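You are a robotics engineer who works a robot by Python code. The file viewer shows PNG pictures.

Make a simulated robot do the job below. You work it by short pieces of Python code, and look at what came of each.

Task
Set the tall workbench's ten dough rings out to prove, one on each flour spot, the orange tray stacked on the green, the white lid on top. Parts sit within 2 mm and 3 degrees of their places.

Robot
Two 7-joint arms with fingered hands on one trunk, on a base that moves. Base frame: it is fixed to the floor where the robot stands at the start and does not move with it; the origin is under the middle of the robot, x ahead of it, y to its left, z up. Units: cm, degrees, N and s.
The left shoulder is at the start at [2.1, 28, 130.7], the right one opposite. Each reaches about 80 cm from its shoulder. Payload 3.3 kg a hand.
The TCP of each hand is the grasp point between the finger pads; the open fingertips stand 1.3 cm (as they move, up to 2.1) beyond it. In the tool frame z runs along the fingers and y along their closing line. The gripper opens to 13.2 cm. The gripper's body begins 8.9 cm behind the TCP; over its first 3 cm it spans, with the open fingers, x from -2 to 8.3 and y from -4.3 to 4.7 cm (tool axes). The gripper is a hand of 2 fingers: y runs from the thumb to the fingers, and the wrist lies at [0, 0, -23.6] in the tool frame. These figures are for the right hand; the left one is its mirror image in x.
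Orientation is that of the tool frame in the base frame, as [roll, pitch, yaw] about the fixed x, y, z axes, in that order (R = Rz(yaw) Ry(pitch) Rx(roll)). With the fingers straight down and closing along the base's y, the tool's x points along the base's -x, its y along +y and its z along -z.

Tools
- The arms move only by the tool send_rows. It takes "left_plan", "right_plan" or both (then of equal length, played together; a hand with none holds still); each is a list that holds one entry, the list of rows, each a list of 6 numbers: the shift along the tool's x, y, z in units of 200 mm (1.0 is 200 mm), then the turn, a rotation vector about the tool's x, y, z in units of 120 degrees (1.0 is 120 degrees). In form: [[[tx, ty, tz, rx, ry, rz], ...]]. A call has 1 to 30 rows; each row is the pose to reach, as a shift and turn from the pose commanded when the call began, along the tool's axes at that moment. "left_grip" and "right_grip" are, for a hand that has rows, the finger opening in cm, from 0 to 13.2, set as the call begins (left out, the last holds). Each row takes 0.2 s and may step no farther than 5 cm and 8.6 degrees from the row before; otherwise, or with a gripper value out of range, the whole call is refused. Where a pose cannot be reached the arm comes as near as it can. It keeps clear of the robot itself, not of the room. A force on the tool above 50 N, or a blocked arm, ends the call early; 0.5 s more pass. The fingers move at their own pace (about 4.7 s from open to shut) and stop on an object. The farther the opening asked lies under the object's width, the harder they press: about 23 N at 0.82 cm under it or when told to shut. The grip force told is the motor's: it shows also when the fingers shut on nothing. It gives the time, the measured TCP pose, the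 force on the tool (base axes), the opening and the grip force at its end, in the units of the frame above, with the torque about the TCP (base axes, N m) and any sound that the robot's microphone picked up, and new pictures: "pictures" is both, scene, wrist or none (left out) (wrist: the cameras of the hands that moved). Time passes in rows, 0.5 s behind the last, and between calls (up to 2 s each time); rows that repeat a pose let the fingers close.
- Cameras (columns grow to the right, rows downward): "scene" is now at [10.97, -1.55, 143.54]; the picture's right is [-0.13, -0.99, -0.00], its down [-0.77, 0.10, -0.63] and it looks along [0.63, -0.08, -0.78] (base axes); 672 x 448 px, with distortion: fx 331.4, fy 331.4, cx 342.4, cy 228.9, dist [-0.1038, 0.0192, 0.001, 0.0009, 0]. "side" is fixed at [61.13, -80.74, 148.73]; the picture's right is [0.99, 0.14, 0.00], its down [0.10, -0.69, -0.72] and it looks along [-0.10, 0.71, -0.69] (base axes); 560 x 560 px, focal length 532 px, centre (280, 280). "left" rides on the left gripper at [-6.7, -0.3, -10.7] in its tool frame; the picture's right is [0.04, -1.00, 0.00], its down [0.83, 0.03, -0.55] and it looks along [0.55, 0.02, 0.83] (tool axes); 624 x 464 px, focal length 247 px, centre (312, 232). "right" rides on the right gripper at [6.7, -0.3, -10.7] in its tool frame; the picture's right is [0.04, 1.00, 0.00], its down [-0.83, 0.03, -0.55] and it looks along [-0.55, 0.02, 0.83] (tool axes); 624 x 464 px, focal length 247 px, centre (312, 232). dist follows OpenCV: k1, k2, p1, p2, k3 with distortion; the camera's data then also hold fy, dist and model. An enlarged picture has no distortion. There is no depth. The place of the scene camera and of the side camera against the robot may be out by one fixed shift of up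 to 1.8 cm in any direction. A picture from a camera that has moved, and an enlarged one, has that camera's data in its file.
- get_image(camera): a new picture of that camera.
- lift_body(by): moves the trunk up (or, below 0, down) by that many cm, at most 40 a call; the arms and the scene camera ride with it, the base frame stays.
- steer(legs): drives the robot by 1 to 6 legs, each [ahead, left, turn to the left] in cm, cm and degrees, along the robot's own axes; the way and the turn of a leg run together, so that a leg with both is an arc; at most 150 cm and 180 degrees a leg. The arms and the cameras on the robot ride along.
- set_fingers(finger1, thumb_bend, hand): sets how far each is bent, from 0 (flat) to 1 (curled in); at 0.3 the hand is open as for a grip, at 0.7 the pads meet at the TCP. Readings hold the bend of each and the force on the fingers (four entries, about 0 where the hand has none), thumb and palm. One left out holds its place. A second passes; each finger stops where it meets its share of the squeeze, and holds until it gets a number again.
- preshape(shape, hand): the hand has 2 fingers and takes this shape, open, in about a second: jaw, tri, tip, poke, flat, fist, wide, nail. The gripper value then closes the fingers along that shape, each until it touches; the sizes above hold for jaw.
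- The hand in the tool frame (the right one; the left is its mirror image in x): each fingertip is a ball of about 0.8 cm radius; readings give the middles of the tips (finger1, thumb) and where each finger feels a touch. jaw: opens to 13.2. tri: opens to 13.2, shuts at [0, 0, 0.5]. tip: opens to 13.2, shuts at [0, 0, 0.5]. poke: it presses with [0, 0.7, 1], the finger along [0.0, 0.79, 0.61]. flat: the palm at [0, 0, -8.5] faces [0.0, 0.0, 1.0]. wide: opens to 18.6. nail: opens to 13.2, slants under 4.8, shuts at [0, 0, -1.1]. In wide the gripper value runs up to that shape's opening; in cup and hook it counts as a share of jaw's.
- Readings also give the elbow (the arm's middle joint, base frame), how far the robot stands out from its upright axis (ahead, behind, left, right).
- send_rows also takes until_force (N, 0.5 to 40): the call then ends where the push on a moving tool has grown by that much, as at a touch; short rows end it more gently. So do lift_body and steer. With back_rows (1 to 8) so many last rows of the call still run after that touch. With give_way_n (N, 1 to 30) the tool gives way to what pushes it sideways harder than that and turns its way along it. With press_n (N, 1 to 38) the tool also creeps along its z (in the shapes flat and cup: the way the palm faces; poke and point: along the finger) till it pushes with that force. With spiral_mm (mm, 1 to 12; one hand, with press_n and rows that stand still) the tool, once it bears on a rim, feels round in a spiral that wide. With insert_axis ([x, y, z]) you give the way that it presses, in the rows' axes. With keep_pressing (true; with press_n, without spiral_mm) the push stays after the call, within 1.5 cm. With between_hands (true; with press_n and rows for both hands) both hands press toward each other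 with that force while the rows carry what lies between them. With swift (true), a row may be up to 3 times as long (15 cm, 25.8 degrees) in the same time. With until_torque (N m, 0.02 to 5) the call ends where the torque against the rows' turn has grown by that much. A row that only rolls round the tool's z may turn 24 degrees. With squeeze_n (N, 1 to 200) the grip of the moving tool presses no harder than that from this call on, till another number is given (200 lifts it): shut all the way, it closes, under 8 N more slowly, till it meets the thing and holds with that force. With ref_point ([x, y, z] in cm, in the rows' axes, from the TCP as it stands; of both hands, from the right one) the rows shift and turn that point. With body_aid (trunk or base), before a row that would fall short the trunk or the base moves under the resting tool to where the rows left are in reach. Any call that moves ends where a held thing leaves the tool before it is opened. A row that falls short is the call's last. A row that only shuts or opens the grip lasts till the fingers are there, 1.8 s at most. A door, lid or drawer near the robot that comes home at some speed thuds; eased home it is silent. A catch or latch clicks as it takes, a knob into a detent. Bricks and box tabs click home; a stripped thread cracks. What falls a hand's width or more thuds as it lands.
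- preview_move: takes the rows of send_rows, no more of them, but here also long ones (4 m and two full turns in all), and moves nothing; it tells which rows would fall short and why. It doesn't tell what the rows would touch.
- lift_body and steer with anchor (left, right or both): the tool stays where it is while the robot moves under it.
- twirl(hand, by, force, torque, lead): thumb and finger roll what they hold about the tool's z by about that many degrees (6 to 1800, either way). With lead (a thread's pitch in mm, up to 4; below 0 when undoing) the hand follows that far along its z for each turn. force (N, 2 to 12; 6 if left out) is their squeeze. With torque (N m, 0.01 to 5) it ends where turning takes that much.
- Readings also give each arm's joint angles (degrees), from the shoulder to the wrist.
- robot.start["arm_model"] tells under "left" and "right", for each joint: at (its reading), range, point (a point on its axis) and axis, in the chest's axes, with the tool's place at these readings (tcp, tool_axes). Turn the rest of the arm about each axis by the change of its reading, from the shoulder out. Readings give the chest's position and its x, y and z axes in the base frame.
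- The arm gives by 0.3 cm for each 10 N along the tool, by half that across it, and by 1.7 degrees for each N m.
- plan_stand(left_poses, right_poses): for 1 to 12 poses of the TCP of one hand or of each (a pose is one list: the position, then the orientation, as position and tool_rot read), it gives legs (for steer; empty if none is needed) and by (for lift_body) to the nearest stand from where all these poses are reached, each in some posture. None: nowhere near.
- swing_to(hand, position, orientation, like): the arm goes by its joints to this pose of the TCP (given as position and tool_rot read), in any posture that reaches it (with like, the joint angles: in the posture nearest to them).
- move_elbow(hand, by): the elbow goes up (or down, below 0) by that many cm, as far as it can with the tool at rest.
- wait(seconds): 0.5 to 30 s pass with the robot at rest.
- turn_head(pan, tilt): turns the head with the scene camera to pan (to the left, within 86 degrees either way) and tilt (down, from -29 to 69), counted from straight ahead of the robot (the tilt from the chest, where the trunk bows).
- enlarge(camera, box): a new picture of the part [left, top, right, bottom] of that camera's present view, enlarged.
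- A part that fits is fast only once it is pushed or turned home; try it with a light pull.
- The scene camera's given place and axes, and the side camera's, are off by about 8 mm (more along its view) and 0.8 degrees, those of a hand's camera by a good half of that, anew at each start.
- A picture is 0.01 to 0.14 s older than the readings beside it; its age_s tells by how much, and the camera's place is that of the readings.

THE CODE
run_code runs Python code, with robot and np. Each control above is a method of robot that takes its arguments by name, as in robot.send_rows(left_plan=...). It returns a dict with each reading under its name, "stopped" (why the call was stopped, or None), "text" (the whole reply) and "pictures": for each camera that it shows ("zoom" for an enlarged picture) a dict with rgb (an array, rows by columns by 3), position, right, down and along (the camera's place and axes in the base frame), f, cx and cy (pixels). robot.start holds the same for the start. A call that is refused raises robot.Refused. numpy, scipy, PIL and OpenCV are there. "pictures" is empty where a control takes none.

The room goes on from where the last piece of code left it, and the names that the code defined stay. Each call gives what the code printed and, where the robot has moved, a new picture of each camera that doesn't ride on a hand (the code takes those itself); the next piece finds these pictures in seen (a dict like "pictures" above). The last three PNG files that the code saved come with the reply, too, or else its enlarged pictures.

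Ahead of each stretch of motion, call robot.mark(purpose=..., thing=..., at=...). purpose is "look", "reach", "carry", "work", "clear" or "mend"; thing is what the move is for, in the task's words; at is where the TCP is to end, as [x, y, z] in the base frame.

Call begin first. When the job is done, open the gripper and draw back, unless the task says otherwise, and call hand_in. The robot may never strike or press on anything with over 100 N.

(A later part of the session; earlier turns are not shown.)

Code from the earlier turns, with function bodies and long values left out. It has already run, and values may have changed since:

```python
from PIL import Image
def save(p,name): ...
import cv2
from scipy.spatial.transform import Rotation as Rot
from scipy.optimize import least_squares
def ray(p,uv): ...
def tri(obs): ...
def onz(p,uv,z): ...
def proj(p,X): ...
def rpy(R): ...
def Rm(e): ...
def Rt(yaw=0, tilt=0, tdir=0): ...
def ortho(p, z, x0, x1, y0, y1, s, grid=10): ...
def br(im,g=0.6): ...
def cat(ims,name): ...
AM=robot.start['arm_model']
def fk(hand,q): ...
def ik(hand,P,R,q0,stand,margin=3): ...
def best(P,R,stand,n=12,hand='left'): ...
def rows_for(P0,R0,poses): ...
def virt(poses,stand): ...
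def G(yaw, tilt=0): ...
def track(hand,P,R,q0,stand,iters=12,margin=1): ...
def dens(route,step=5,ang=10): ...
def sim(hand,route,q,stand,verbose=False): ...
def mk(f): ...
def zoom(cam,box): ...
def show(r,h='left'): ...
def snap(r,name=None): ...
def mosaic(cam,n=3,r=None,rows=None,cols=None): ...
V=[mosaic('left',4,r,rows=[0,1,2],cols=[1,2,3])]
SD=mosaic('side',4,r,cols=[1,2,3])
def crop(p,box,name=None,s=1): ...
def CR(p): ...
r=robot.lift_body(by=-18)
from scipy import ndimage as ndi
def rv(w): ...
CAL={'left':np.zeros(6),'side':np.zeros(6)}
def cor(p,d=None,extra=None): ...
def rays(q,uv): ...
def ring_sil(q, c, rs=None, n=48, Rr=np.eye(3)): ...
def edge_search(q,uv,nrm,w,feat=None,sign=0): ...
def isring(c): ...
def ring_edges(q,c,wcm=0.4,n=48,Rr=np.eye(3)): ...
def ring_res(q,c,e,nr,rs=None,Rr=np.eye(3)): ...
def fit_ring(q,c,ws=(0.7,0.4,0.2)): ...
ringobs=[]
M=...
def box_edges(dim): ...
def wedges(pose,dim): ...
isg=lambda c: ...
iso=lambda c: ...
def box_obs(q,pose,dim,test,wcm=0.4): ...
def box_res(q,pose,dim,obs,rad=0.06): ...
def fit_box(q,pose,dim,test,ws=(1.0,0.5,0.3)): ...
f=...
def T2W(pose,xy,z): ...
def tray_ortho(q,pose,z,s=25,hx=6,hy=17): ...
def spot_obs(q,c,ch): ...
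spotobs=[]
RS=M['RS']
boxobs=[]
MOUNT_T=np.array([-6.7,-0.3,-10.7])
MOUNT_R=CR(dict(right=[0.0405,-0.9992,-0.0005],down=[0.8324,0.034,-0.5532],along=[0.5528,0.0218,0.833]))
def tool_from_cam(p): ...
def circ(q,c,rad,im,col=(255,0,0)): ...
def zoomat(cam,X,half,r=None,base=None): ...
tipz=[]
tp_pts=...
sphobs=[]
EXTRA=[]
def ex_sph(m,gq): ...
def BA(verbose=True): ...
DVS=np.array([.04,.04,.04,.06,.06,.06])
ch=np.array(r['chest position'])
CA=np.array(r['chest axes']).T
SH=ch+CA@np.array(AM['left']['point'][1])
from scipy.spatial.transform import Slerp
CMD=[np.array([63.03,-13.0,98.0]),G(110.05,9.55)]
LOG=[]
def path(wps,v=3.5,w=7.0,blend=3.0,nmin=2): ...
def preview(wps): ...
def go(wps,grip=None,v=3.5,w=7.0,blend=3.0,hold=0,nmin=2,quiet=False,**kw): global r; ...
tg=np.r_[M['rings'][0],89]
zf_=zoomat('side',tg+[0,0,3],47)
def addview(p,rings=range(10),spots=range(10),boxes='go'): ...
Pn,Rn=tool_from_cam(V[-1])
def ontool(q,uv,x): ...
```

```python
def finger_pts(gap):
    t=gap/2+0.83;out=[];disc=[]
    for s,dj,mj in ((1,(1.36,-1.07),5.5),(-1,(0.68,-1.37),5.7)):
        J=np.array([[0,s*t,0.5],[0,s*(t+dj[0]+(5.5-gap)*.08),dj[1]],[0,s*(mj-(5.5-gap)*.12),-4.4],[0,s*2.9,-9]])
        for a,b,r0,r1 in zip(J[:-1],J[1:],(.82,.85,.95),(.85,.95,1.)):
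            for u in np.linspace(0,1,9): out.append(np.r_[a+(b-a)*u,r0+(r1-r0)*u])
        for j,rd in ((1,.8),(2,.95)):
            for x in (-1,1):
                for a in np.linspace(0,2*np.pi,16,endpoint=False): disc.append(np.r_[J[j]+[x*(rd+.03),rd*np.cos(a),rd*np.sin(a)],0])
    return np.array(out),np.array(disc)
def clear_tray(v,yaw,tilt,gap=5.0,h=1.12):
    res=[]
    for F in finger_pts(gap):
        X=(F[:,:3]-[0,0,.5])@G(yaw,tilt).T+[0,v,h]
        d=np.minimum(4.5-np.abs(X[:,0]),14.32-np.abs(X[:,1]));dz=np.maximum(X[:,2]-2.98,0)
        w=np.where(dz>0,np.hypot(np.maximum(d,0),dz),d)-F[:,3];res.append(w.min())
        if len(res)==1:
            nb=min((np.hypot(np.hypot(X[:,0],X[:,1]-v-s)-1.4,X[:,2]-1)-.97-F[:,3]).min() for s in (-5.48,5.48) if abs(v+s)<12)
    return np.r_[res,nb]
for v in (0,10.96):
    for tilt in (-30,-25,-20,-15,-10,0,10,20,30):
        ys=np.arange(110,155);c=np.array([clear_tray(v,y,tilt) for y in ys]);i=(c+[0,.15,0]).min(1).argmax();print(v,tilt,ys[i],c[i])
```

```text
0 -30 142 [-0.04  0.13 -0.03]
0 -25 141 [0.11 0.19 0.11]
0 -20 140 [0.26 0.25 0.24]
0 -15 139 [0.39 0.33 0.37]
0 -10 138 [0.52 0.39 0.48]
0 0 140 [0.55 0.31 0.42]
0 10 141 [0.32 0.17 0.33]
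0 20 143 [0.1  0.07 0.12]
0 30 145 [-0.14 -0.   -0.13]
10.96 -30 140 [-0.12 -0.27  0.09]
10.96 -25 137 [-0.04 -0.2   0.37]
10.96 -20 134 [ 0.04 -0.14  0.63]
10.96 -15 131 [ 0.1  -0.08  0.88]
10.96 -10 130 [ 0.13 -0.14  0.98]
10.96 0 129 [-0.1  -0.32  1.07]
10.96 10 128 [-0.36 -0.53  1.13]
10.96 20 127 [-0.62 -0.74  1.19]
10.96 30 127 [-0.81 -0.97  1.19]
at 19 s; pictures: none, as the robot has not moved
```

```python
for h in (1.1,1.25,1.4):
    for tilt in (-18,-15,-12):
        ys=np.arange(120,145);c=np.array([clear_tray(10.96,y,tilt,4.9,h) for y in ys]);i=(c+[0,.15,0]).min(1).argmax();print(h,tilt,ys[i],c[i])
for tilt in (-25,-22,-18,0,10,15,18,22):
    ys=np.arange(120,155);c=np.array([clear_tray(0,y,tilt,4.9,1.25) for y in ys]);i=(c+[0,.15,0]).min(1).argmax();print(tilt,ys[i],c[i])
def RP(i,z=81.9): return np.r_[M['rings'][i],z]
def SP(i,z=82.6): return np.r_[M['spots'][i],z]
def wd(P,R): return round(float(np.linalg.norm(P-23.6*R[:,2]-SH)),1)
def via(a,b,ya,yb,t):
    n=int(abs(yb-ya)//80)+1
    return [(a+(b-a)*k/n,G(ya+(yb-ya)*k/n,t)) for k in range(1,n+1)]
for ri,yp,t,si,ys in [(0,110,-15,4,120),(9,135,25,0,37),(9,135,25,1,132),(8,135,15,0,37),(4,135,12,2,130),(2,135,10,3,130),(6,135,15,9,236),(3,135,8,8,148),(7,135,8,7,148),(5,135,8,6,148),(1,45,-15,5,-41),(1,-45,-15,5,-41)]:
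    w=via(CMD[0],RP(ri,87),110,yp,t)+[(RP(ri),G(yp,t)),(RP(ri,87),G(yp,t))]+via(RP(ri,87),SP(si,87),yp,ys,t)+[(SP(si),G(ys,t))]
    print(ri,si,wd(RP(ri),G(yp,t)),wd(SP(si),G(ys,t)),len(w),preview(w))
```

```text
1.1 -18 133 [ 0.07 -0.1   0.71]
1.1 -15 131 [ 0.1  -0.05  0.87]
1.1 -12 130 [ 0.16 -0.06  0.96]
1.25 -18 132 [0.13 0.01 0.82]
1.25 -15 130 [ 0.14 -0.01  0.97]
1.25 -12 130 [ 0.22 -0.06  0.99]
1.4 -18 132 [0.2  0.01 0.87]
1.4 -15 130 [0.22 0.01 1.01]
1.4 -12 130 [ 0.26 -0.01  1.03]
-25 141 [0.2  0.21 0.17]
-22 140 [0.28 0.23 0.27]
-18 139 [0.38 0.29 0.38]
0 140 [0.59 0.34 0.45]
10 141 [0.38 0.2  0.38]
15 142 [0.29 0.14 0.29]
18 143 [0.25 0.14 0.21]
22 144 [0.16 0.12 0.11]
0 4 47.6 31.5 5 every row is in reach
9 0 54.7 38.3 6 left hand would fall short: row 2 (row 2: joint 1 at its end (1 is at the shoulder); short by 0.5 cm and 0.0 degrees; another posture of the arm reaches the last pose; with body_aid the robot looks for a place from which the rows are in reach)
9 1 54.7 24.8 5 left hand would fall short: row 2 (row 2: joint 1 at its end (1 is at the shoulder); short by 0.5 cm and 0.0 degrees; another posture of the arm reaches the last pose; with body_aid the robot looks for a place from which the rows are in reach)
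8 0 53.2 37.5 6 every row is in reach
4 2 53.8 25.9 5 every row is in reach
2 3 52.8 24.2 5 every row is in reach
6 9 49.3 50.2 6 every row is in reach
3 8 48.4 51.8 5 every row is in reach
7 7 50.1 51.0 5 every row is in reach
5 6 46.0 50.8 5 every row is in reach
1 5 47.2 49.6 6 every row is in reach
1 5 44.5 49.6 6 every row is in reach
at 19 s; pictures: scene, side
```

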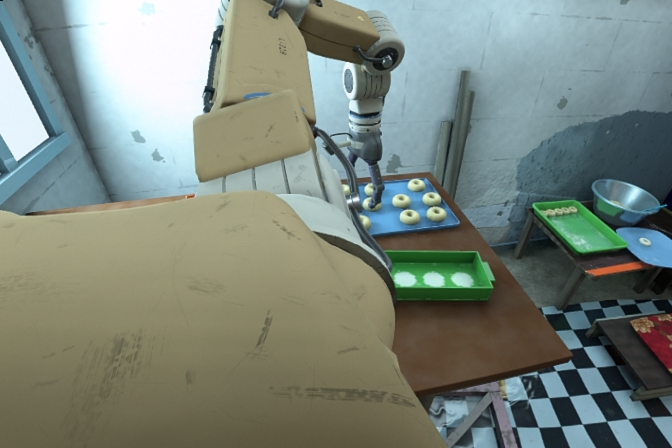

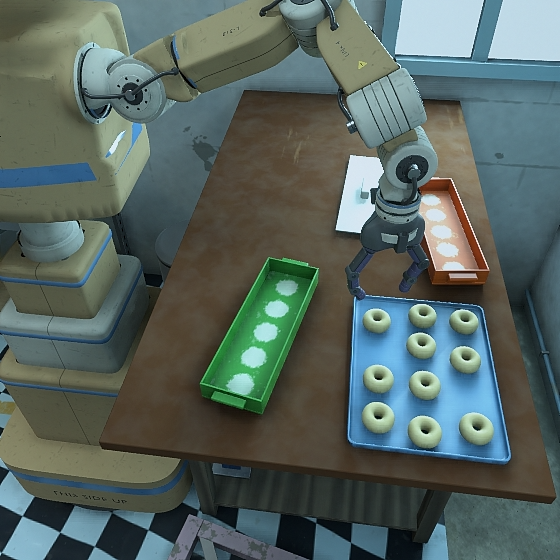

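```python
isb=lambda c:(c[...,2]>1.3*c[...,0])&(c[...,2]>c[...,1])
shp=np.array([75.,-28.5,0]);shd=np.array([11,15,81.0,80.1])
for w in (1,.5,.3):
    obs=[(cor(p),box_obs(cor(p),shp,shd,isb,w)) for p in V+[SD]]
    s=least_squares(lambda x:np.r_[np.concatenate([box_res(q,x[:3],x[3:],o) for q,o in obs]),0.05*(x[6]-80.1)],np.r_[shp,shd],loss='cauchy',f_scale=w/6);shp,shd=s.x[:3],s.x[3:]
print(shp,shd)
cat([ortho(cor(V[0]),80.2,62,88,-46,-11,25,5),ortho(cor(SD),80.2,62,88,-46,-11,25,5)],'w.png')
left=set(range(10))
def clear_pick(i,yaw,tilt,gap=5.5,h=1.25):
    F,_=finger_pts(gap);X=(F[:,:3]-[0,0,.5])@G(yaw,tilt).T+np.r_[M['rings'][i],80.22+h]
    Xl=(X-[shp[0],shp[1],0])@rv([0,0,shp[2]])
    d=np.minimum(shd[0]-.5-np.abs(Xl[:,0]),shd[1]-.5-np.abs(Xl[:,1]));dz=np.maximum(X[:,2]-shd[2],0)
    w=(np.where(dz>0,np.hypot(np.maximum(d,0),dz),d)-F[:,3]).min()
    nb=min([(np.hypot(np.linalg.norm(X[:,:2]-M['rings'][j],axis=1)-1.4,X[:,2]-81.2)-.97-F[:,3]).min() for j in left if j!=i]+[9])
    return round(float(min(w,nb)),1)
for i in range(10): print(i,{y:clear_pick(i,y,{0:-14,1:-14,9:27}.get(i,10)) for y in (0,30,45,60,120,135,150,165,180,210,225)})
```

```text
[ 75.01 -28.28  -0.1 ] [11.   14.53 80.99 80.14]
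0 {0: 1.0, 30: 0.8, 45: 0.2, 60: -0.3, 120: -0.3, 135: 0.2, 150: 0.9, 165: 1.3, 180: 1.2, 210: 0.9, 225: 0.2}
1 {0: -0.3, 30: -0.2, 45: 0.3, 60: 0.7, 120: 0.9, 135: 0.3, 150: -0.2, 165: -0.4, 180: -0.4, 210: -0.2, 225: 0.3}
2 {0: -0.2, 30: 0.2, 45: -0.0, 60: -0.3, 120: -0.3, 135: -0.0, 150: 0.2, 165: -0.1, 180: -0.2, 210: 0.2, 225: -0.0}
3 {0: -0.4, 30: 0.8, 45: 0.9, 60: 0.3, 120: 2.0, 135: 1.2, 150: 0.4, 165: -0.1, 180: -0.2, 210: 1.0, 225: 0.9}
4 {0: 0.7, 30: 1.3, 45: 0.6, 60: 0.1, 120: 0.1, 135: 0.6, 150: 1.3, 165: 1.3, 180: 1.2, 210: 1.3, 225: 0.6}
5 {0: -0.1, 30: 0.9, 45: 0.4, 60: -0.1, 120: -0.1, 135: 0.4, 150: 0.8, 165: 0.0, 180: -0.3, 210: 0.6, 225: 0.4}
6 {0: 0.4, 30: 1.2, 45: 1.7, 60: 0.8, 120: 0.9, 135: 1.8, 150: 1.6, 165: 0.8, 180: 0.6, 210: 1.6, 225: 1.7}
7 {0: -0.3, 30: 0.2, 45: 0.4, 60: -0.1, 120: -0.1, 135: 0.4, 150: 0.2, 165: -0.1, 180: -0.2, 210: 0.2, 225: 0.4}
8 {0: -0.3, 30: -0.3, 45: -0.3, 60: 0.0, 120: 0.0, 135: -0.3, 150: -0.3, 165: -0.3, 180: -0.3, 210: -0.3, 225: -0.3}
9 {0: -0.2, 30: 0.2, 45: 0.4, 60: -0.0, 120: -0.0, 135: 0.5, 150: 0.2, 165: -0.1, 180: -0.2, 210: 0.1, 225: 0.4}
at 19 s; pictures: w.png
```

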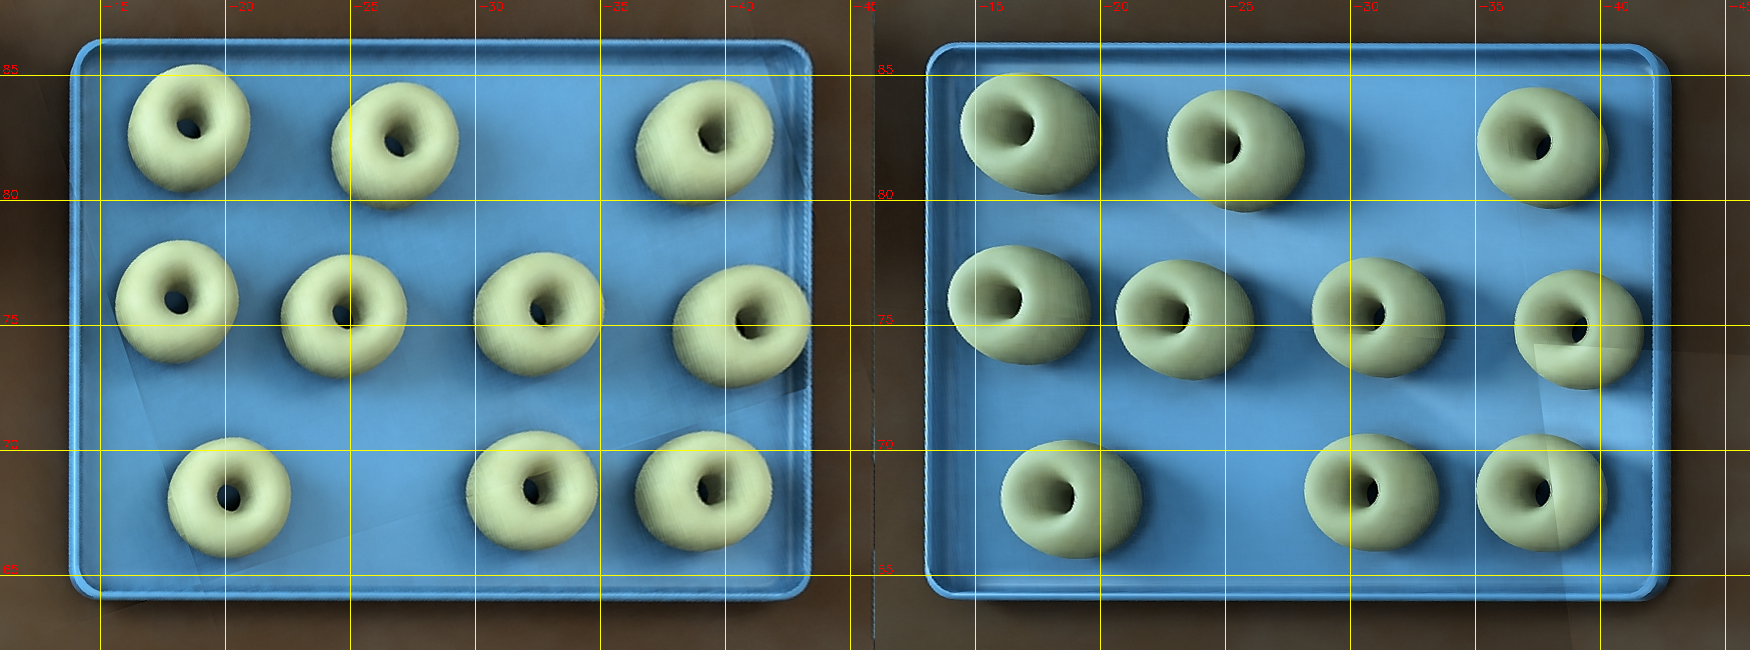

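```python
def TP(xy,z,R): return (np.r_[xy[0],xy[1],z]-0.5*R[:,2],R)
R=G(146,-14)
robot.mark(purpose='reach',thing='dough ring',at=list(TP(M['rings'][0],81.42,R)[0]))
go([TP(M['rings'][0],83.6,R)])
V.append(mosaic('left',3,r,rows=[0,1]));print(tool_from_cam(V[-1])[0]-CMD[0])
addview(V[-1]);BA()
save({'rgb':V[-1]['small']},'w.png')
zf_=zoomat('side',CMD[0]+[0,0,1],47);Image.fromarray(br(zf_['rgb'])).save('s.png')
```

```text
t 21.1 cmd [ 68.03 -19.87  84.09] err [-0.15 -0.11  0.02] [-0.38  0.14 -0.2 ] F [-0.2, 0.1, -0.5] gap 5.51 gf 0.1 [0.0, 0.1, 0.0, 0.1, 0.0, 0.0] q [-35. 114. -13.  58. -66.  51.  34.] el z 119.77 chest 112.73
["left joints allow a turn about the tool's z of: [310.0, -150.0]"]
[ 0.07 -0.06 -0.1 ]
rings [(0, [0.02, 0.12]), (3, [-0.02, 0.17]), (4, [-0.04, 0.18]), (6, [-0.01, 0.21])] 
spots [] 
box [('g', [(4, 12)])]
rms [0.016, 0.004, 0.009, 0.243]
g [ 49.81 -24.21 -11.46] +- [0.05 0.07 0.17]
o [80.75  6.18  7.49] +- [0.08 0.07 0.18]
dim [ 4.8  14.62 83.81 80.4 ] +- [0.01 0.03 0.05 0.06]
zf [80.84] +- [0.06]
zr [81.18] +- [0.06]
rings [[ 67.91  75.57  82.35  75.    81.66  68.19  75.1   68.17  74.61  81.79]
 [-19.75 -17.68 -18.16 -24.21 -26.21 -31.56 -31.82 -38.28 -39.75 -38.31]] +- [0.06 0.06]
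RS [1.62 0.71 1.01] +- [0.1  0.1  0.05]
spots [[ 47.67  48.72  49.82  50.89  51.99  82.22  81.43  80.77  79.99  79.34]
 [-34.94 -29.61 -24.22 -18.83 -13.39  -4.69   0.75   6.16  11.67  17.04]] +- [0.07 0.08]
left [-0.18 -0.04 -0.46  0.36 -0.16 -0.46] +- [0.05 0.04 0.05 0.05 0.11 0.14]
side [-0.83  0.42  0.49  0.11  0.1   0.76] +- [0.21 0.1  0.16 0.05 0.13 0.12]
dv [[-0.01  0.02  0.05 -0.01  0.05 -0.02]
 [ 0.02 -0.06 -0.07  0.05 -0.05  0.04]
 [ 0.02 -0.    0.04 -0.02  0.03 -0.05]
 [-0.05  0.03 -0.03 -0.   -0.05  0.03]] +- [0.03 0.03 0.03 0.04 0.04 0.04]
at 21 s; pictures: scene, side, w.png, s.png
```

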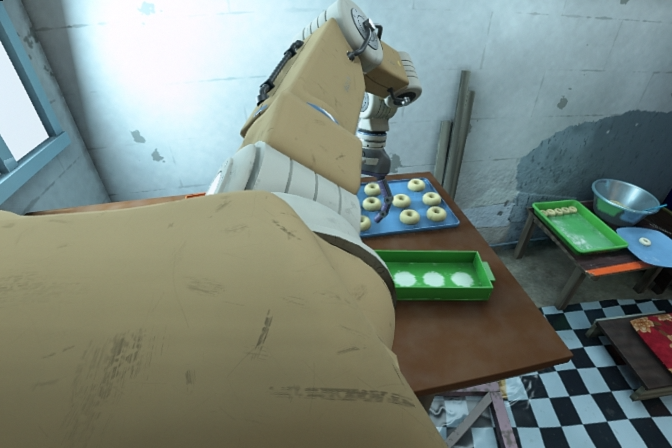

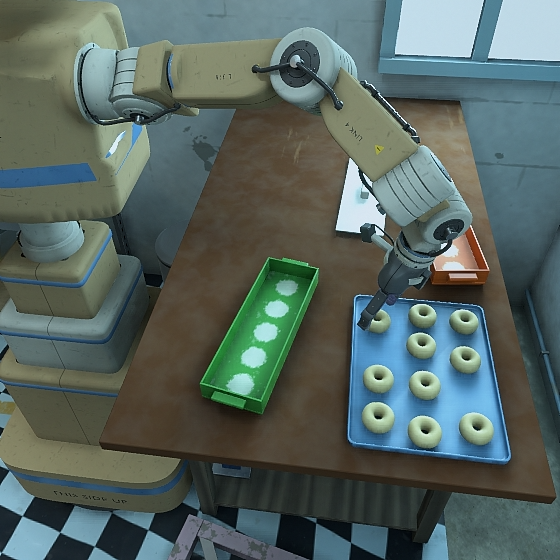

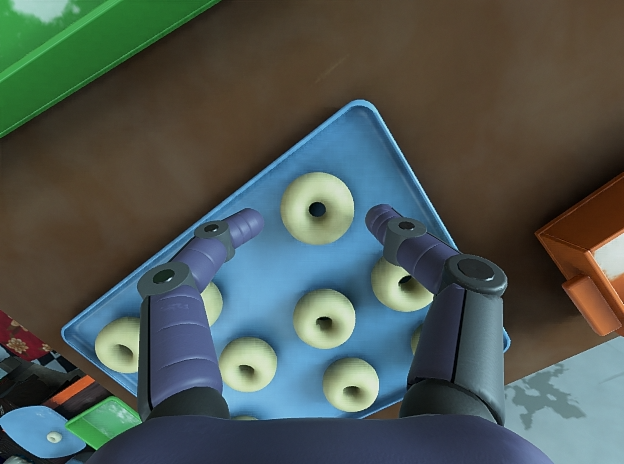

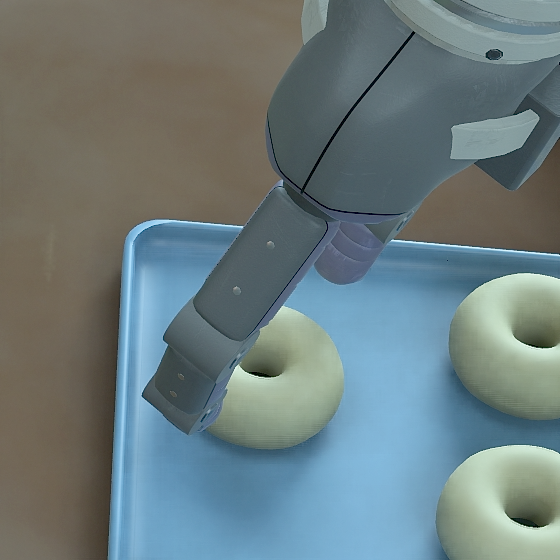

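```python
DVS=np.array([.07,.07,.07,.1,.1,.1])
def true_tool(p):
    q=cor(p);C=CR(q)@rv(CAL['left'][3:]).T;o=q['position']-C@CAL['left'][:3];R=C@MOUNT_R.T;return o-R@MOUNT_T,R
print(true_tool(V[2])[0]-LOG[0][0],true_tool(V[3])[0]-LOG[1][0])
go([TP(M['rings'][0],81.42,R)],v=1.2)
go([tuple(CMD)],grip=0,squeeze_n=3,nmin=1)
print(r['text'])
zz=zoomat('left',CMD[0],110);save(zz,'w.png')
```

```text
[ 0.12 -0.03  0.04] [ 0.05 -0.11 -0.06]
t 22.2 cmd [ 68.01 -19.81  81.91] err [ 0.05 -0.11  0.13] [-0.38  0.14 -0.2 ] F [0.0, -0.7, 0.5] gap 5.51 gf 0.2 [0.0, 0.0, 0.0, 0.0, 0.0, 0.0] q [-39. 112. -10.  58. -62.  50.  36.] el z 118.53 chest 112.73
["left joints allow a turn about the tool's z of: [300.0, -150.0]"]
t 23.4 cmd [ 68.01 -19.81  81.91] err [ 0.05 -0.12  0.13] [-0.38  0.14 -0.2 ] F [-0.1, 0.0, -0.1] gap 4.01 gf 3.0 [2.9, 0.0, 0.0, 0.0, 2.8, 0.1] q [-39. 112. -10.  58. -62.  50.  36.] el z 118.6 chest 112.73
["left joints allow a turn about the tool's z of: [300.0, -150.0]"]
clock: 23.4
left_position: [68.06, -19.93, 82.04]
left_tool_rot: [179.6, 13.9, -34.3]
left_ft_force: [-0.1, 0.0, -0.1]
left_mean force: [-0.12, 0.04, -0.1]
left_moment: [0.01, 0.02, 0.01]
left_finger_gap: 4.01
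left_gripper_force: 3.0
left_shape: jaw
left_bend: [0.58, 0.58]
left_finger forces: [2.9, 0.0, 0.0, 0.0, 2.8, 0.1]
left_fingertips: [[-0.01, 2.81, 0.52], [-0.02, -2.75, 0.41]]
left_touch: [[0.04, 2.21, 0.43], [-0.06, -2.1, 0.53]]
left_joint angles: [-38.8, 111.9, -10.2, 57.8, -62.4, 49.8, 36.0]
left_elbow: [55.43, -12.13, 118.6]
right_position: [-36.11, -29.09, 95.1]
right_tool_rot: [180.0, -0.1, 90.0]
right_ft_force: [-0.2, -0.4, -0.1]
right_mean force: [0.25, 0.2, -0.1]
right_moment: [0.03, 0.02, -0.02]
right_finger_gap: 13.19
right_gripper_force: 0.1
right_shape: jaw
right_bend: [0.3, 0.3]
right_finger forces: [0.0, 0.1, 0.0, 0.0, 0.0, 0.0]
right_fingertips: [[0.01, 7.41, 0.58], [0.0, -7.46, 0.52]]
right_joint angles: [-12.4, 137.0, 20.6, 132.9, -55.2, 30.5, 67.9]
right_elbow: [-46.98, -11.95, 133.06]
left joints allow a turn about the tool's z of: [300.0, -150.0]
trunk travel left (down, up): [-40.8, 35.2]
robot x, y, heading: [0.3, -0.5, -89.8]
stands out: [33.3, 29.6, 77.5, 54.3]
chest position: [0.34, -1.81, 112.73]
chest axes: [[0.0003, -0.9987, -0.0509], [1.0, 0.0004, -0.0013], [0.0014, -0.0509, 0.9987]]
head pan, tilt: [80.0, 38.0]
at 23 s; pictures: scene, side, w.png
```

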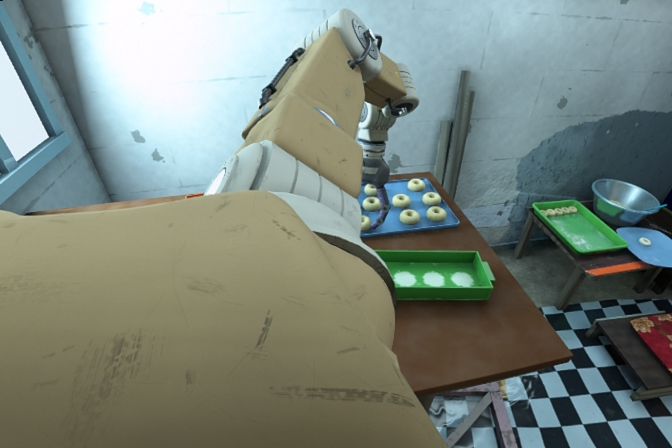

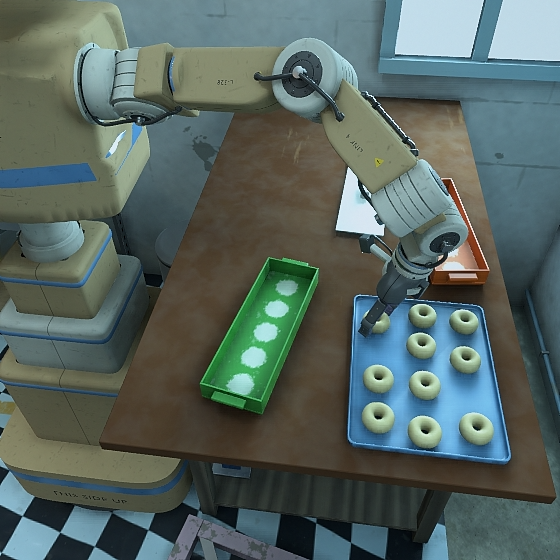

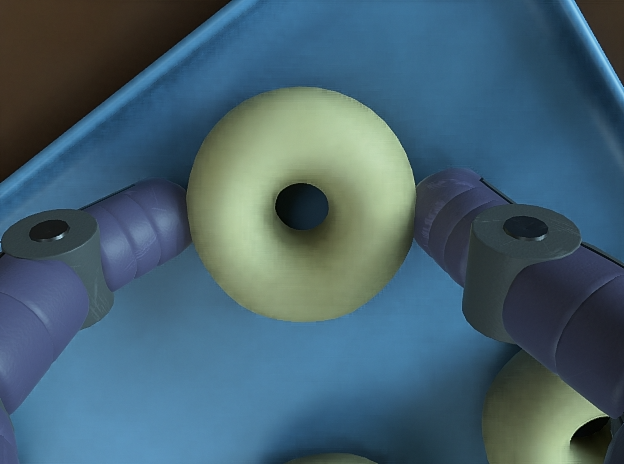

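```python
def inhand(Rrel,name=None):
    # ring centre in the tool frame from its outline in the hand camera
    z=zoom('left',[250,180,390,284]);z['cam']='left';z['cx']-=.5;z['cy']-=.5;z['rgb']=np.ascontiguousarray(z['rgb'])
    q=cor(z);Pn,Rn=tool_from_cam(z);c=Pn+Rn@[0,0,.7];Rr=Rn@Rrel
    for w in (.5,.25,.12):
        e,nr=ring_edges(q,c,w,72,Rr);s=least_squares(lambda x:ring_res(q,x,e,nr,None,Rr),c,loss='cauchy',f_scale=w/5);c=s.x
    if name: save(z,name)
    o=Rn.T@(c-Pn);print('in hand',o,'n',len(e),'rms %.3f'%np.std(s.fun));return o
Rrel=CMD[1].T.copy();h0=inhand(Rrel);print(CMD[0]+CMD[1]@h0,M['rings'][0],M['zr'])
for k,sl in (('g',slice(0,5)),('o',slice(5,10))):
    print(k,((np.c_[M['spots'][sl]-M[k][:2],np.zeros(5)])@rv([0,0,M[k][2]]))[:,:2].T)
PITCH=5.49
def spot(i): return T2W(M['g' if i<5 else 'o'],[0,(i%5-2)*PITCH],M['zf'][0])[0]
HR=1.0
Rp=G(130+M['g'][2],-14);goal=spot(4)+[0,0,HR]-Rp@h0
robot.mark(purpose='carry',thing='dough ring',at=list(goal))
go([(CMD[0]+[0,0,6.5],CMD[1]),(goal+[0,0,6],Rp),(goal+[0,0,1.5],Rp)],v=2.5,blend=2.2)
left.discard(0)
h1=inhand(Rrel)
V.append(mosaic('left',3,r));print(tool_from_cam(V[-1])[0]-CMD[0])
addview(V[-1],rings=left,spots=[0,1,2,3,5,6]);BA()
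print(true_tool(V[-1])[0]-CMD[0])
save({'rgb':V[-1]['small']},'w.png')
zf_=zoomat('side',CMD[0]+[0,0,1],47);Image.fromarray(br(zf_['rgb'])).save('s.png')
```

```text
in hand [0.07 0.11 1.09] n 57 rms 0.037
[ 67.79 -19.79  80.83] [ 67.91 -19.75] [81.18]
g [[  0.04   0.01   0.02  -0.01  -0.01]
 [-10.94  -5.51  -0.01   5.49  11.04]]
o [[  0.03  -0.04   0.01  -0.04   0.01]
 [-10.96  -5.47  -0.02   5.55  10.96]]
t 26.4 cmd [ 52.17 -13.57  84.42] err [0.02 0.04 0.26] [-0.4   0.11  0.13] F [0.5, -1.7, -0.8] gap 2.6 gf 0.0 [0.0, 0.0, 0.0, 0.0, 0.0, 0.0] q [ 18. 120. -43. 124. -63.  22.  48.] el z 125.53 chest 112.71
["left joints allow a turn about the tool's z of: [220.0, -120.0]", 'stopped in row 14 (left hand): the held thing left the tool; the commanded pose is now the measured one']
STOPPED stopped in row 14 (left hand): the held thing left the tool; the commanded pose is now the measured one
numpy/_core/_methods.py:222: RuntimeWarning: Degrees of freedom <= 0 for slice
  ret = _var(a, axis=axis, dtype=dtype, out=out, ddof=ddof,
numpy/_core/_methods.py:180: RuntimeWarning: invalid value encountered in divide
  arrmean = um.true_divide(arrmean, div, out=arrmean,
numpy/_core/_methods.py:214: RuntimeWarning: invalid value encountered in scalar divide
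  ret = ret.dtype.type(ret / rcount)
in hand [0.  0.  0.7] n 0 rms nan
[ 0.09 -0.17  0.11]
rings [(1, [0.2, -0.22])] 
spots [] 
box [('g', [(0, 15), (1, 10), (2, 24), (3, 4)])]
rms [0.015, 0.004, 0.007, 0.291]
g [ 49.84 -24.23 -11.45] +- [0.06 0.07 0.16]
o [80.76  6.13  7.5 ] +- [0.08 0.08 0.17]
dim [ 4.79 14.61 83.82 80.41] +- [0.01 0.04 0.06 0.07]
zf [80.85] +- [0.07]
zr [81.19] +- [0.07]
rings [[ 67.92  75.58  82.35  75.01  81.67  68.21  75.11  68.19  74.63  81.8 ]
 [-19.77 -17.71 -18.19 -24.23 -26.23 -31.58 -31.84 -38.29 -39.76 -38.32]] +- [0.07 0.08]
RS [1.59 0.74 1.03] +- [0.1  0.1  0.05]
spots [[ 47.71  48.76  49.85  50.92  52.02  82.22  81.43  80.77  79.99  79.34]
 [-34.96 -29.63 -24.24 -18.86 -13.42  -4.73   0.71   6.12  11.62  16.99]] +- [0.08 0.08]
left [-0.16 -0.03 -0.41  0.37 -0.16 -0.5 ] +- [0.05 0.04 0.06 0.06 0.1  0.14]
side [-0.81  0.44  0.54  0.1   0.1   0.75] +- [0.2  0.1  0.21 0.05 0.13 0.12]
dv [[-0.03  0.03  0.06 -0.01  0.06  0.01]
 [ 0.03 -0.06 -0.07  0.03 -0.06  0.06]
 [ 0.02  0.01  0.02 -0.05  0.03 -0.04]
 [-0.07  0.05 -0.06 -0.   -0.07  0.05]
 [ 0.04 -0.05  0.04  0.06  0.03 -0.11]] +- [0.04 0.04 0.04 0.07 0.07 0.06]
[ 0.11 -0.11  0.05]
at 27 s; pictures: scene, side, w.png, s.png
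```

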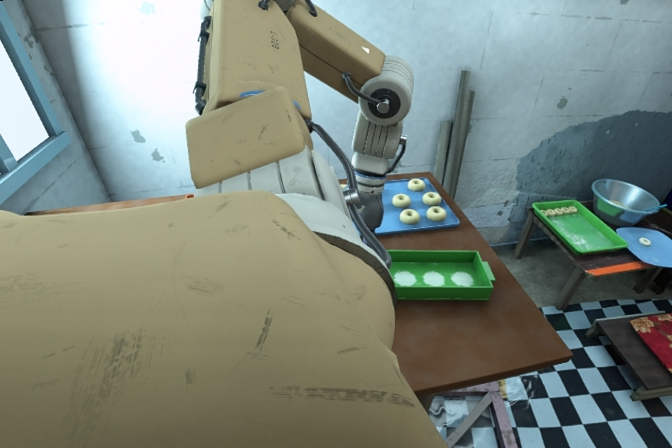

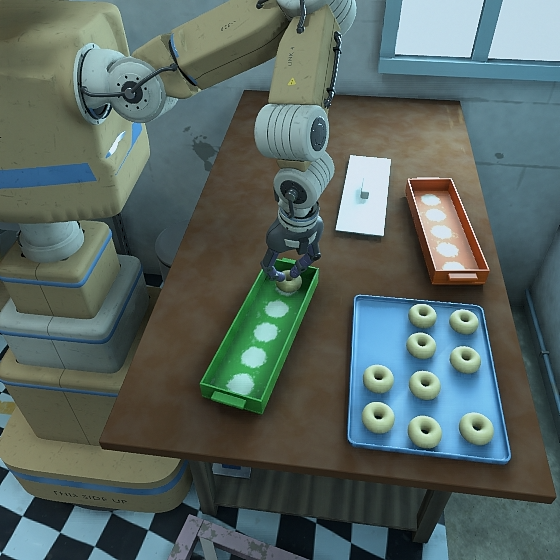

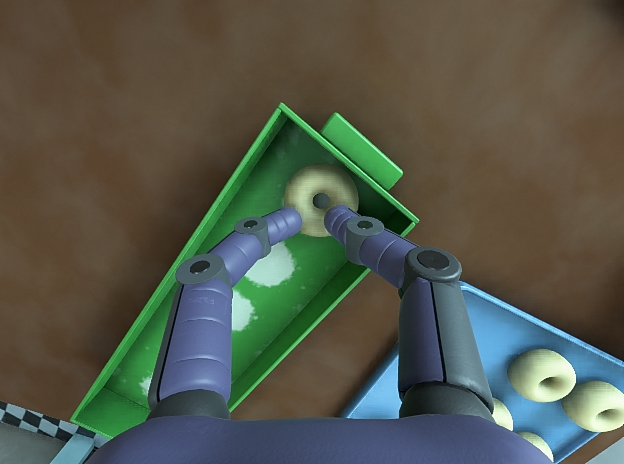

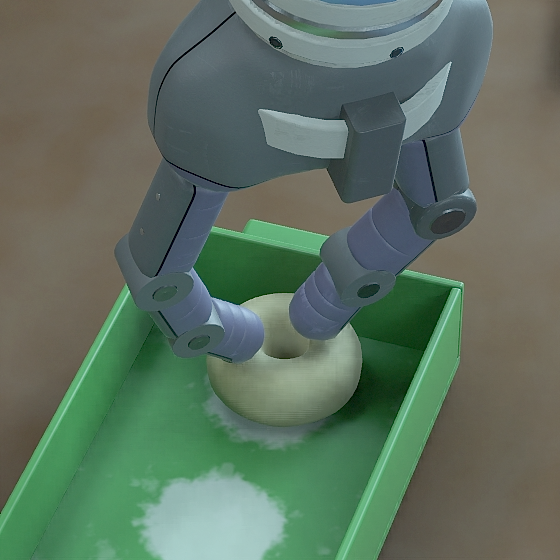

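```python
print(r['text'][:900])
za=zoomat('left',spot(4)+[0,0,1],70)
qa=cor(za,CAL['left']+V[-1]['dv']);qs=cor(zf_)
c=spot(4)+[0,0.4,1]
fa_=fit_ring(qa,c);fs_=fit_ring(qs,c);print(fa_[0],np.round(fa_[3],2));print(fs_[0],np.round(fs_[3],2))
s=least_squares(lambda x:np.r_[ring_res(qa,x,fa_[1],fa_[2]),ring_res(qs,x,fs_[1],fs_[2])],c,loss='cauchy',f_scale=.03);print(s.x,(s.x-spot(4))@rv([0,0,M['g'][2]]))
f=fit_ring(cor(zz),np.r_[M['rings'][0],81.19]);print('at grasp',f[0],np.round(f[3],2))
print(fit_box(cor(mosaic('side',4,rows=[1,2],cols=[1,2])),M['g'],M['dim'],isg,(.4,.2))[0],M['g'])
cat([br(za['rgb'],.8),tray_ortho(qs,np.r_[spot(4)[:2],M['g'][2]],M['zf'][0],45,5,5)],'w.png')
```

```text
clock: 26.4
left_position: [52.19, -13.53, 84.68]
left_tool_rot: [179.7, 13.7, -61.4]
left_ft_force: [0.5, -1.7, -0.8]
left_moment: [-0.03, 0.0, -0.03]
left_finger_gap: 2.6
left_gripper_force: 0.0
left_shape: jaw
left_bend: [0.62, 0.62]
left_finger forces: [0.0, 0.0, 0.0, 0.0, 0.0, 0.0]
left_fingertips: [[0.06, 2.16, 0.51], [0.05, -2.06, 0.51]]
left_joint angles: [18.5, 120.0, -43.1, 123.5, -63.0, 21.7, 47.8]
left_elbow: [54.46, -2.1, 125.53]
right_position: [-36.11, -29.09, 95.1]
right_tool_rot: [180.0, -0.1, 90.0]
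right_ft_force: [-0.5, 1.1, -0.1]
right_moment: [0.03, 0.0, -0.04]
right_finger_gap: 13.19
right_gripper_force: 0.0
right_shape: jaw
right_bend: [0.3, 0.3]
right_finger forces: [0.1, 0.0, 0.0, 0.0, 0.0, 0.0]
right_fingertips: [[0.01, 7.41, 0.58], [0.0, -7.46, 0.52]]
right_joint angles: [-12.4, 137.1, 20.7, 132.8, -55.2, 30.7, 67.9]
right_elbow: [-47.07, -11.83, 133.0]
left jo
Traceback (most recent call last):
  File "code33", line 6, in <module>
    fa_=fit_ring(qa,c);fs_=fit_ring(qs,c);print(fa_[0],np.round(fa_[3],2));print(fs_[0],np.round(fs_[3],2))
                                                ~~~^^^
TypeError: 'NoneType' object is not subscriptable
at 27 s; pictures: 181_zoom.png
```

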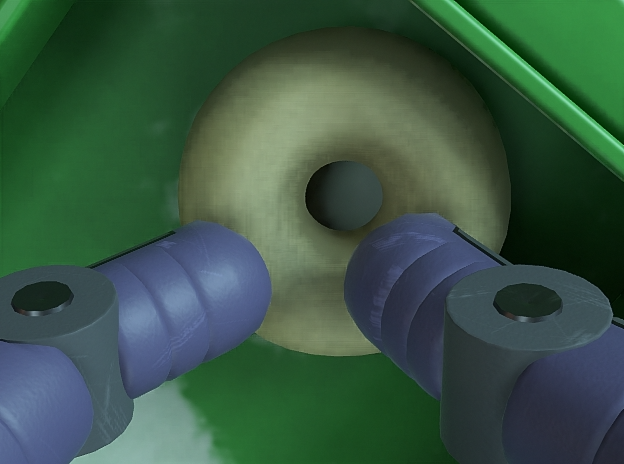

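```python
def isring(c): return (c[...,1]>c[...,2]*1.06)&(c[...,2]>c[...,1]*0.45)&(c[...,1]>c[...,0]*0.78)&(c[...,1]<c[...,0]*1.35)&(c[...,1]>15)
def lfeat(c):
    l=np.log(c+12);return np.stack([2*(l[...,0]-l[...,1]),2*(l[...,2]-l[...,1]),0.7*l.mean(-1)],-1)*100
def edge_search(q,uv,nrm,w,feat=None,sign=0,sg=2):
    img=q['rgb'];ts=np.arange(-w,w+.01,0.5);tan=np.c_[-nrm[:,1],nrm[:,0]];acc=0
    for k in (-2,-1,0,1,2):
        pts=(uv[:,None,:]+ts[None,:,None]*nrm[:,None,:]+k*tan[:,None,:]).astype(np.float32)
        acc=acc+cv2.remap(img,pts[...,0],pts[...,1],cv2.INTER_LINEAR).astype(float)/5
    F=acc if feat is None else feat(acc)
    if F.ndim==2:F=F[...,None]
    g=ndi.gaussian_filter1d(F,sg,axis=1,order=1,mode='nearest')
    g=np.linalg.norm(g,axis=2) if sign==0 else sign*g[...,0]
    if feat is lfeat:
        ins=isring(acc[:,np.clip(np.arange(len(ts))-8,0,None)]);g=g*(0.3+0.7*ndi.maximum_filter1d(ins,3,axis=1))
    i=np.clip(g.argmax(1),1,len(ts)-2);k=np.arange(len(uv))
    a,b,c=g[k,i-1],g[k,i],g[k,i+1];off=np.clip(0.5*(a-c)/(a-2*b+c-1e-9),-1,1)
    t=ts[i]+0.5*off;H,W=img.shape[:2]
    ok=(uv[:,0]>w+2)&(uv[:,0]<W-w-3)&(uv[:,1]>w+2)&(uv[:,1]<H-w-3)&(np.abs(t)<w-1)
    return uv+t[:,None]*nrm,b*ok,acc[k,np.clip(i-8,0,None)],acc[k,np.clip(i+8,None,len(ts)-1)]
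def ring_edges(q,c,wcm=0.4,n=48,Rr=np.eye(3)):
    X,N=ring_sil(q,c,n=n,Rr=Rr);uv=proj(q,X);nr=np.c_[N@q['right'],N@q['down']];nr/=np.linalg.norm(nr,axis=1)[:,None]
    dep=(c-q['position'])@q['along']
    if dep<3: return np.zeros((0,2)),np.zeros((0,2))
    e,s,ci,co=edge_search(q,uv,nr,max(5,wcm*q['f']/dep),lfeat)
    ok=(s>3)&isring(ci)
    return e[ok],nr[ok]
fa_=fit_ring(qa,c);fs_=fit_ring(qs,c);print(fa_[0],np.round(fa_[3],2));print(fs_[0],np.round(fs_[3],2))
s=least_squares(lambda x:np.r_[ring_res(qa,x,fa_[1],fa_[2]),ring_res(qs,x,fs_[1],fs_[2])],c,loss='cauchy',f_scale=.03);print(s.x,(s.x-spot(4))@rv([0,0,M['g'][2]]));c_g4=s.x
f=fit_ring(cor(zz),np.r_[M['rings'][0],81.19]);print('at grasp',f[0],np.round(f[3],2))
f=fit_ring(cor(V[3]),np.r_[M['rings'][0],81.19]);print('before grasp',f[0],np.round(f[3],2))
sm=mosaic('side',4,rows=[1,2],cols=[1,2])
print(fit_box(cor(sm),M['g'],M['dim'],isg,(.4,.2))[0],M['g'])
cat([br(za['rgb'],.8),tray_ortho(qs,np.r_[spot(4)[:2],M['g'][2]],M['zf'][0],45,5,5)],'w.png')
zb=zoomat('left',np.r_[M['rings'][3],81.2],52);save(zb,'s.png')
```

```text
[ 52.23 -12.76  81.85] [-0.01 -0.01 -0.01 -0.    0.    0.   -0.   -0.   -0.   -0.01 -0.02 -0.02 -0.02 -0.02 -0.03 -0.02 -0.01  0.   -0.04 -0.04 -0.03 -0.02 -0.01 -0.
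 -0.01]
[ 52.27 -12.81  81.85] [ 0.03  0.01  0.01  0.01  0.01 -0.01 -0.01 -0.    0.   -0.   -0.   -0.    0.    0.02  0.03  0.03 -0.1 ]
[ 52.25 -12.76  81.8 ] [0.08 0.74 0.95]
at grasp [ 67.69 -19.85  81.19] [-0.15 -0.14 -0.14 -0.13 -0.11 -0.09 -0.08 -0.06 -0.04 -0.03 -0.03 -0.02 -0.01 -0.    0.    0.    0.    0.   -0.   -0.01 -0.02 -0.03 -0.04 -0.05
 -0.08 -0.08 -0.04 -0.03 -0.03 -0.03 -0.03 -0.02 -0.01  0.01  0.01 -0.01 -0.02 -0.03 -0.03 -0.04 -0.05 -0.08 -0.11 -0.14 -0.15 -0.15 -0.15 -0.16]
before grasp [ 67.92 -19.77  81.19] [-0.   -0.   -0.   -0.   -0.    0.    0.    0.01  0.   -0.01 -0.01 -0.02 -0.01 -0.01 -0.01 -0.01 -0.   -0.    0.   -0.   -0.01 -0.01 -0.01 -0.01
 -0.01 -0.    0.01  0.01  0.   -0.   -0.01 -0.01  0.    0.   -0.   -0.01 -0.03 -0.02 -0.01 -0.    0.01 -0.   -0.01 -0.01 -0.01 -0.01 -0.   -0.  ]
[ 49.83 -24.23 -11.43] [ 49.84 -24.23 -11.45]
at 27 s; pictures: w.png, s.png
```

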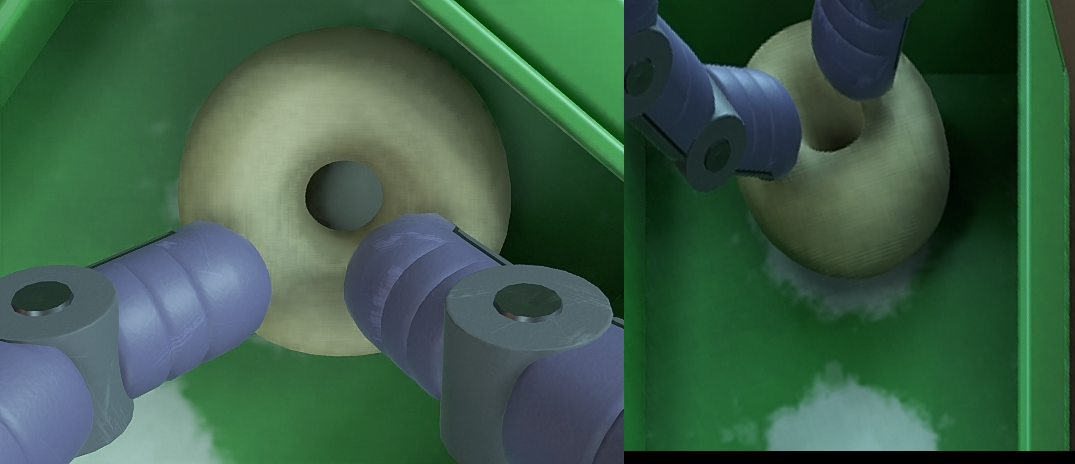

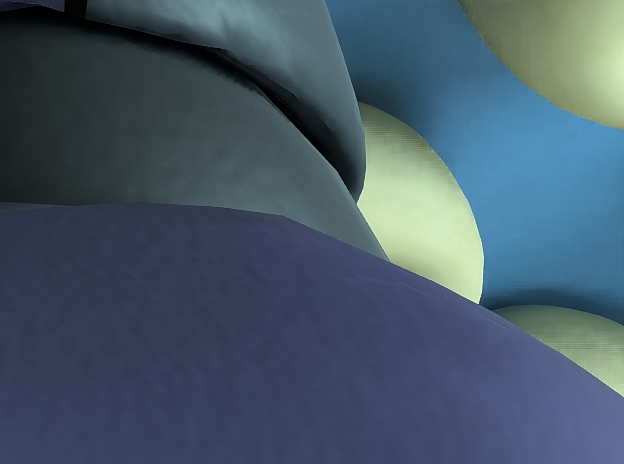

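```python
CMD[0],CMD[1]=true_tool(V[-1]);print(CMD[0],rpy(CMD[1]))
Rd=G(142+M['g'][2],-10);th=np.array([0,-1.6,0.5])
robot.mark(purpose='mend',thing='dough ring',at=list(spot(4)+[0,0,2.1]-Rd@th))
go([(np.r_[c_g4[:2],84.0]-Rd@th,Rd)],grip=1.6,nmin=4)
go([(np.r_[c_g4[:2],82.95]-Rd@th,Rd)],v=0.4,until_force=2.5)
print(r['left_fingertips'],r.get('left_touch'))
za=zoomat('left',spot(4)+[0,0,1],90);zf_=zoomat('side',CMD[0]+[0,0,1],47);cat([br(za['rgb'],.8),br(zf_['rgb'],.8)],'w.png')
```

```text
[ 52.3  -13.64  84.73] [179.73  13.64 -61.4 ]
t 28.4 cmd [ 51.09 -13.87  84.49] err [-0.11  0.11 -0.17] [ 0.06 -0.07  0.23] F [0.8, 0.3, 0.4] gap 1.4 gf 0.1 [0.0, 0.0, 0.1, 0.0, 0.0, 0.1] q [ 24. 122. -49. 129. -59.  18.  62.] el z 125.9 chest 112.71
["left joints allow a turn about the tool's z of: [230.0, -110.0]"]
t 30.0 cmd [ 51.09 -13.87  83.44] err [-0.16  0.21  0.1 ] [ 0.06 -0.07  0.13] F [-0.1, -0.2, 1.1] gap 1.47 gf 0.0 [0.0, 0.0, 0.0, 0.1, 2.1, 0.0] q [ 24. 120. -50. 128. -58.  17.  62.] el z 125.29 chest 112.71
["left joints allow a turn about the tool's z of: [230.0, -110.0]", "stopped in row 5 (left hand): the force on the tool changed by as much as was asked; the commanded pose now lies on the row's line, as far along as the tool got"]
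STOPPED stopped in row 5 (left hand): the force on the tool changed by as much as was asked; the commanded pose now lies on the row's line, as far along as the tool got
[[0.04, 1.64, 0.62], [-0.02, -1.61, 0.39]] [None, [0.15, -1.73, 1.05]]
at 30 s; pictures: scene, side, w.png
```

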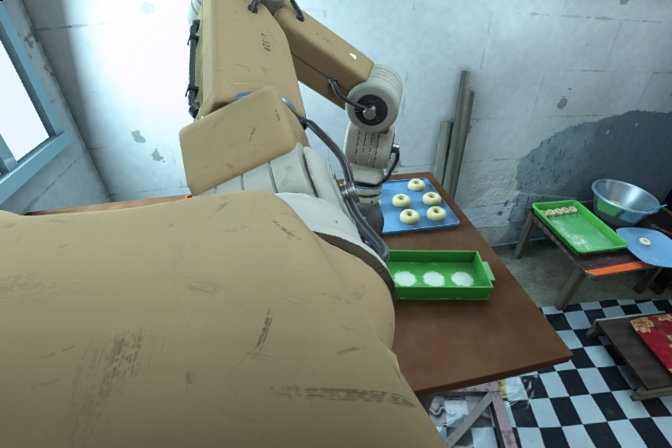

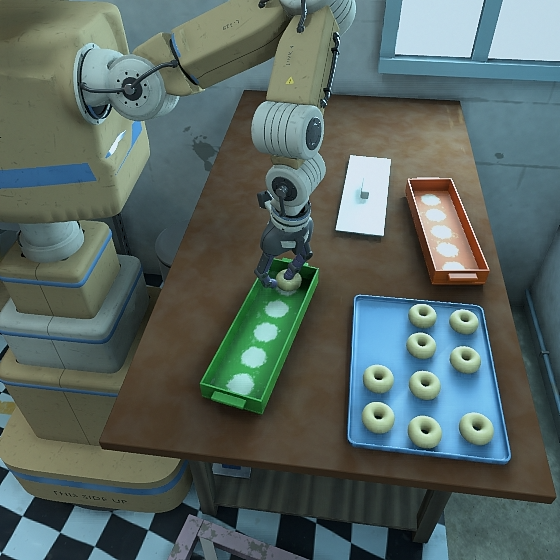

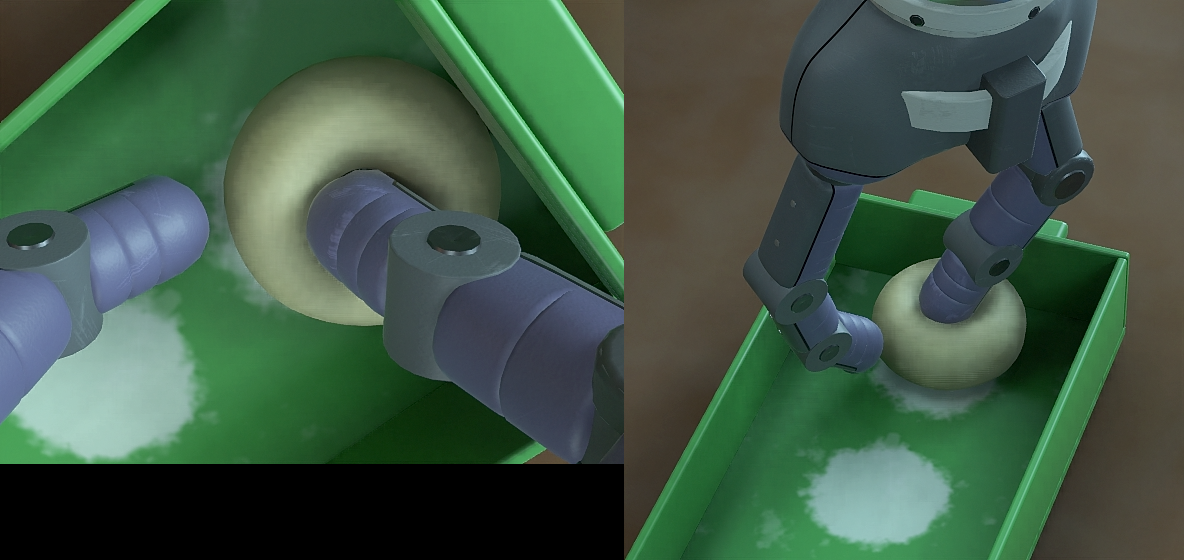

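```python
CMD[0]=np.array([51.09,-13.87,83.5])
def ring_now(c,cams=('left','side'),name=None,ref=None,yaw=0):
    c=np.array(c,float);ims=[];outs=[]
    for cam in cams:
        z=zoomat(cam,c,90 if cam=='left' else 47);f=fit_ring(cor(z),c);ims.append(br(z['rgb'],.8))
        if f: print(cam,f[0],'rel',(f[0]-(c if ref is None else ref))@rv([0,0,yaw]),len(f[1]),'res med %.3f sd %.3f'%(np.median(f[3]),np.std(f[3])));outs.append(f[0])
    if name: cat(ims,name)
    return outs
o=ring_now(c_g4,ref=spot(4),yaw=M['g'][2])
d=spot(4)-o[-1];d[2]=0.06
go([(CMD[0]+[0,0,.06],CMD[1]),(CMD[0]+d,CMD[1])],v=0.25,blend=0.05)
print(r['left_fingertips'],r.get('left_touch'))
o=ring_now(spot(4)+[0,0,.98],ref=spot(4),yaw=M['g'][2],name='w.png')
```

```text
left [ 52.26 -12.45  81.8 ] rel [0.03 1.05 0.95] 25 res med -0.005 sd 0.028
side [ 52.19 -12.51  81.8 ] rel [-0.02  0.98  0.95] 26 res med 0.009 sd 0.028
t 31.8 cmd [ 50.92 -14.84  83.56] err [-0.11  0.17  0.27] [ 0.14 -0.01  0.13] F [-0.5, 0.8, 1.6] gap 1.45 gf 0.1 [0.1, 0.0, 0.1, 0.0, 0.4, 0.0] q [ 23. 119. -46. 128. -60.  17.  63.] el z 125.12 chest 112.71
["left joints allow a turn about the tool's z of: [230.0, -110.0]"]
[[0.04, 1.64, 0.62], [-0.08, -1.54, 0.47]] [None, [0.21, -1.62, 1.1]]
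left [ 52.13 -13.47  81.83] rel [0.11 0.02 0.98] 27 res med 0.008 sd 0.010
side [ 52.01 -13.5   81.83] rel [-0.01 -0.03  0.98] 25 res med 0.008 sd 0.039
at 32 s; pictures: scene, side, w.png
```

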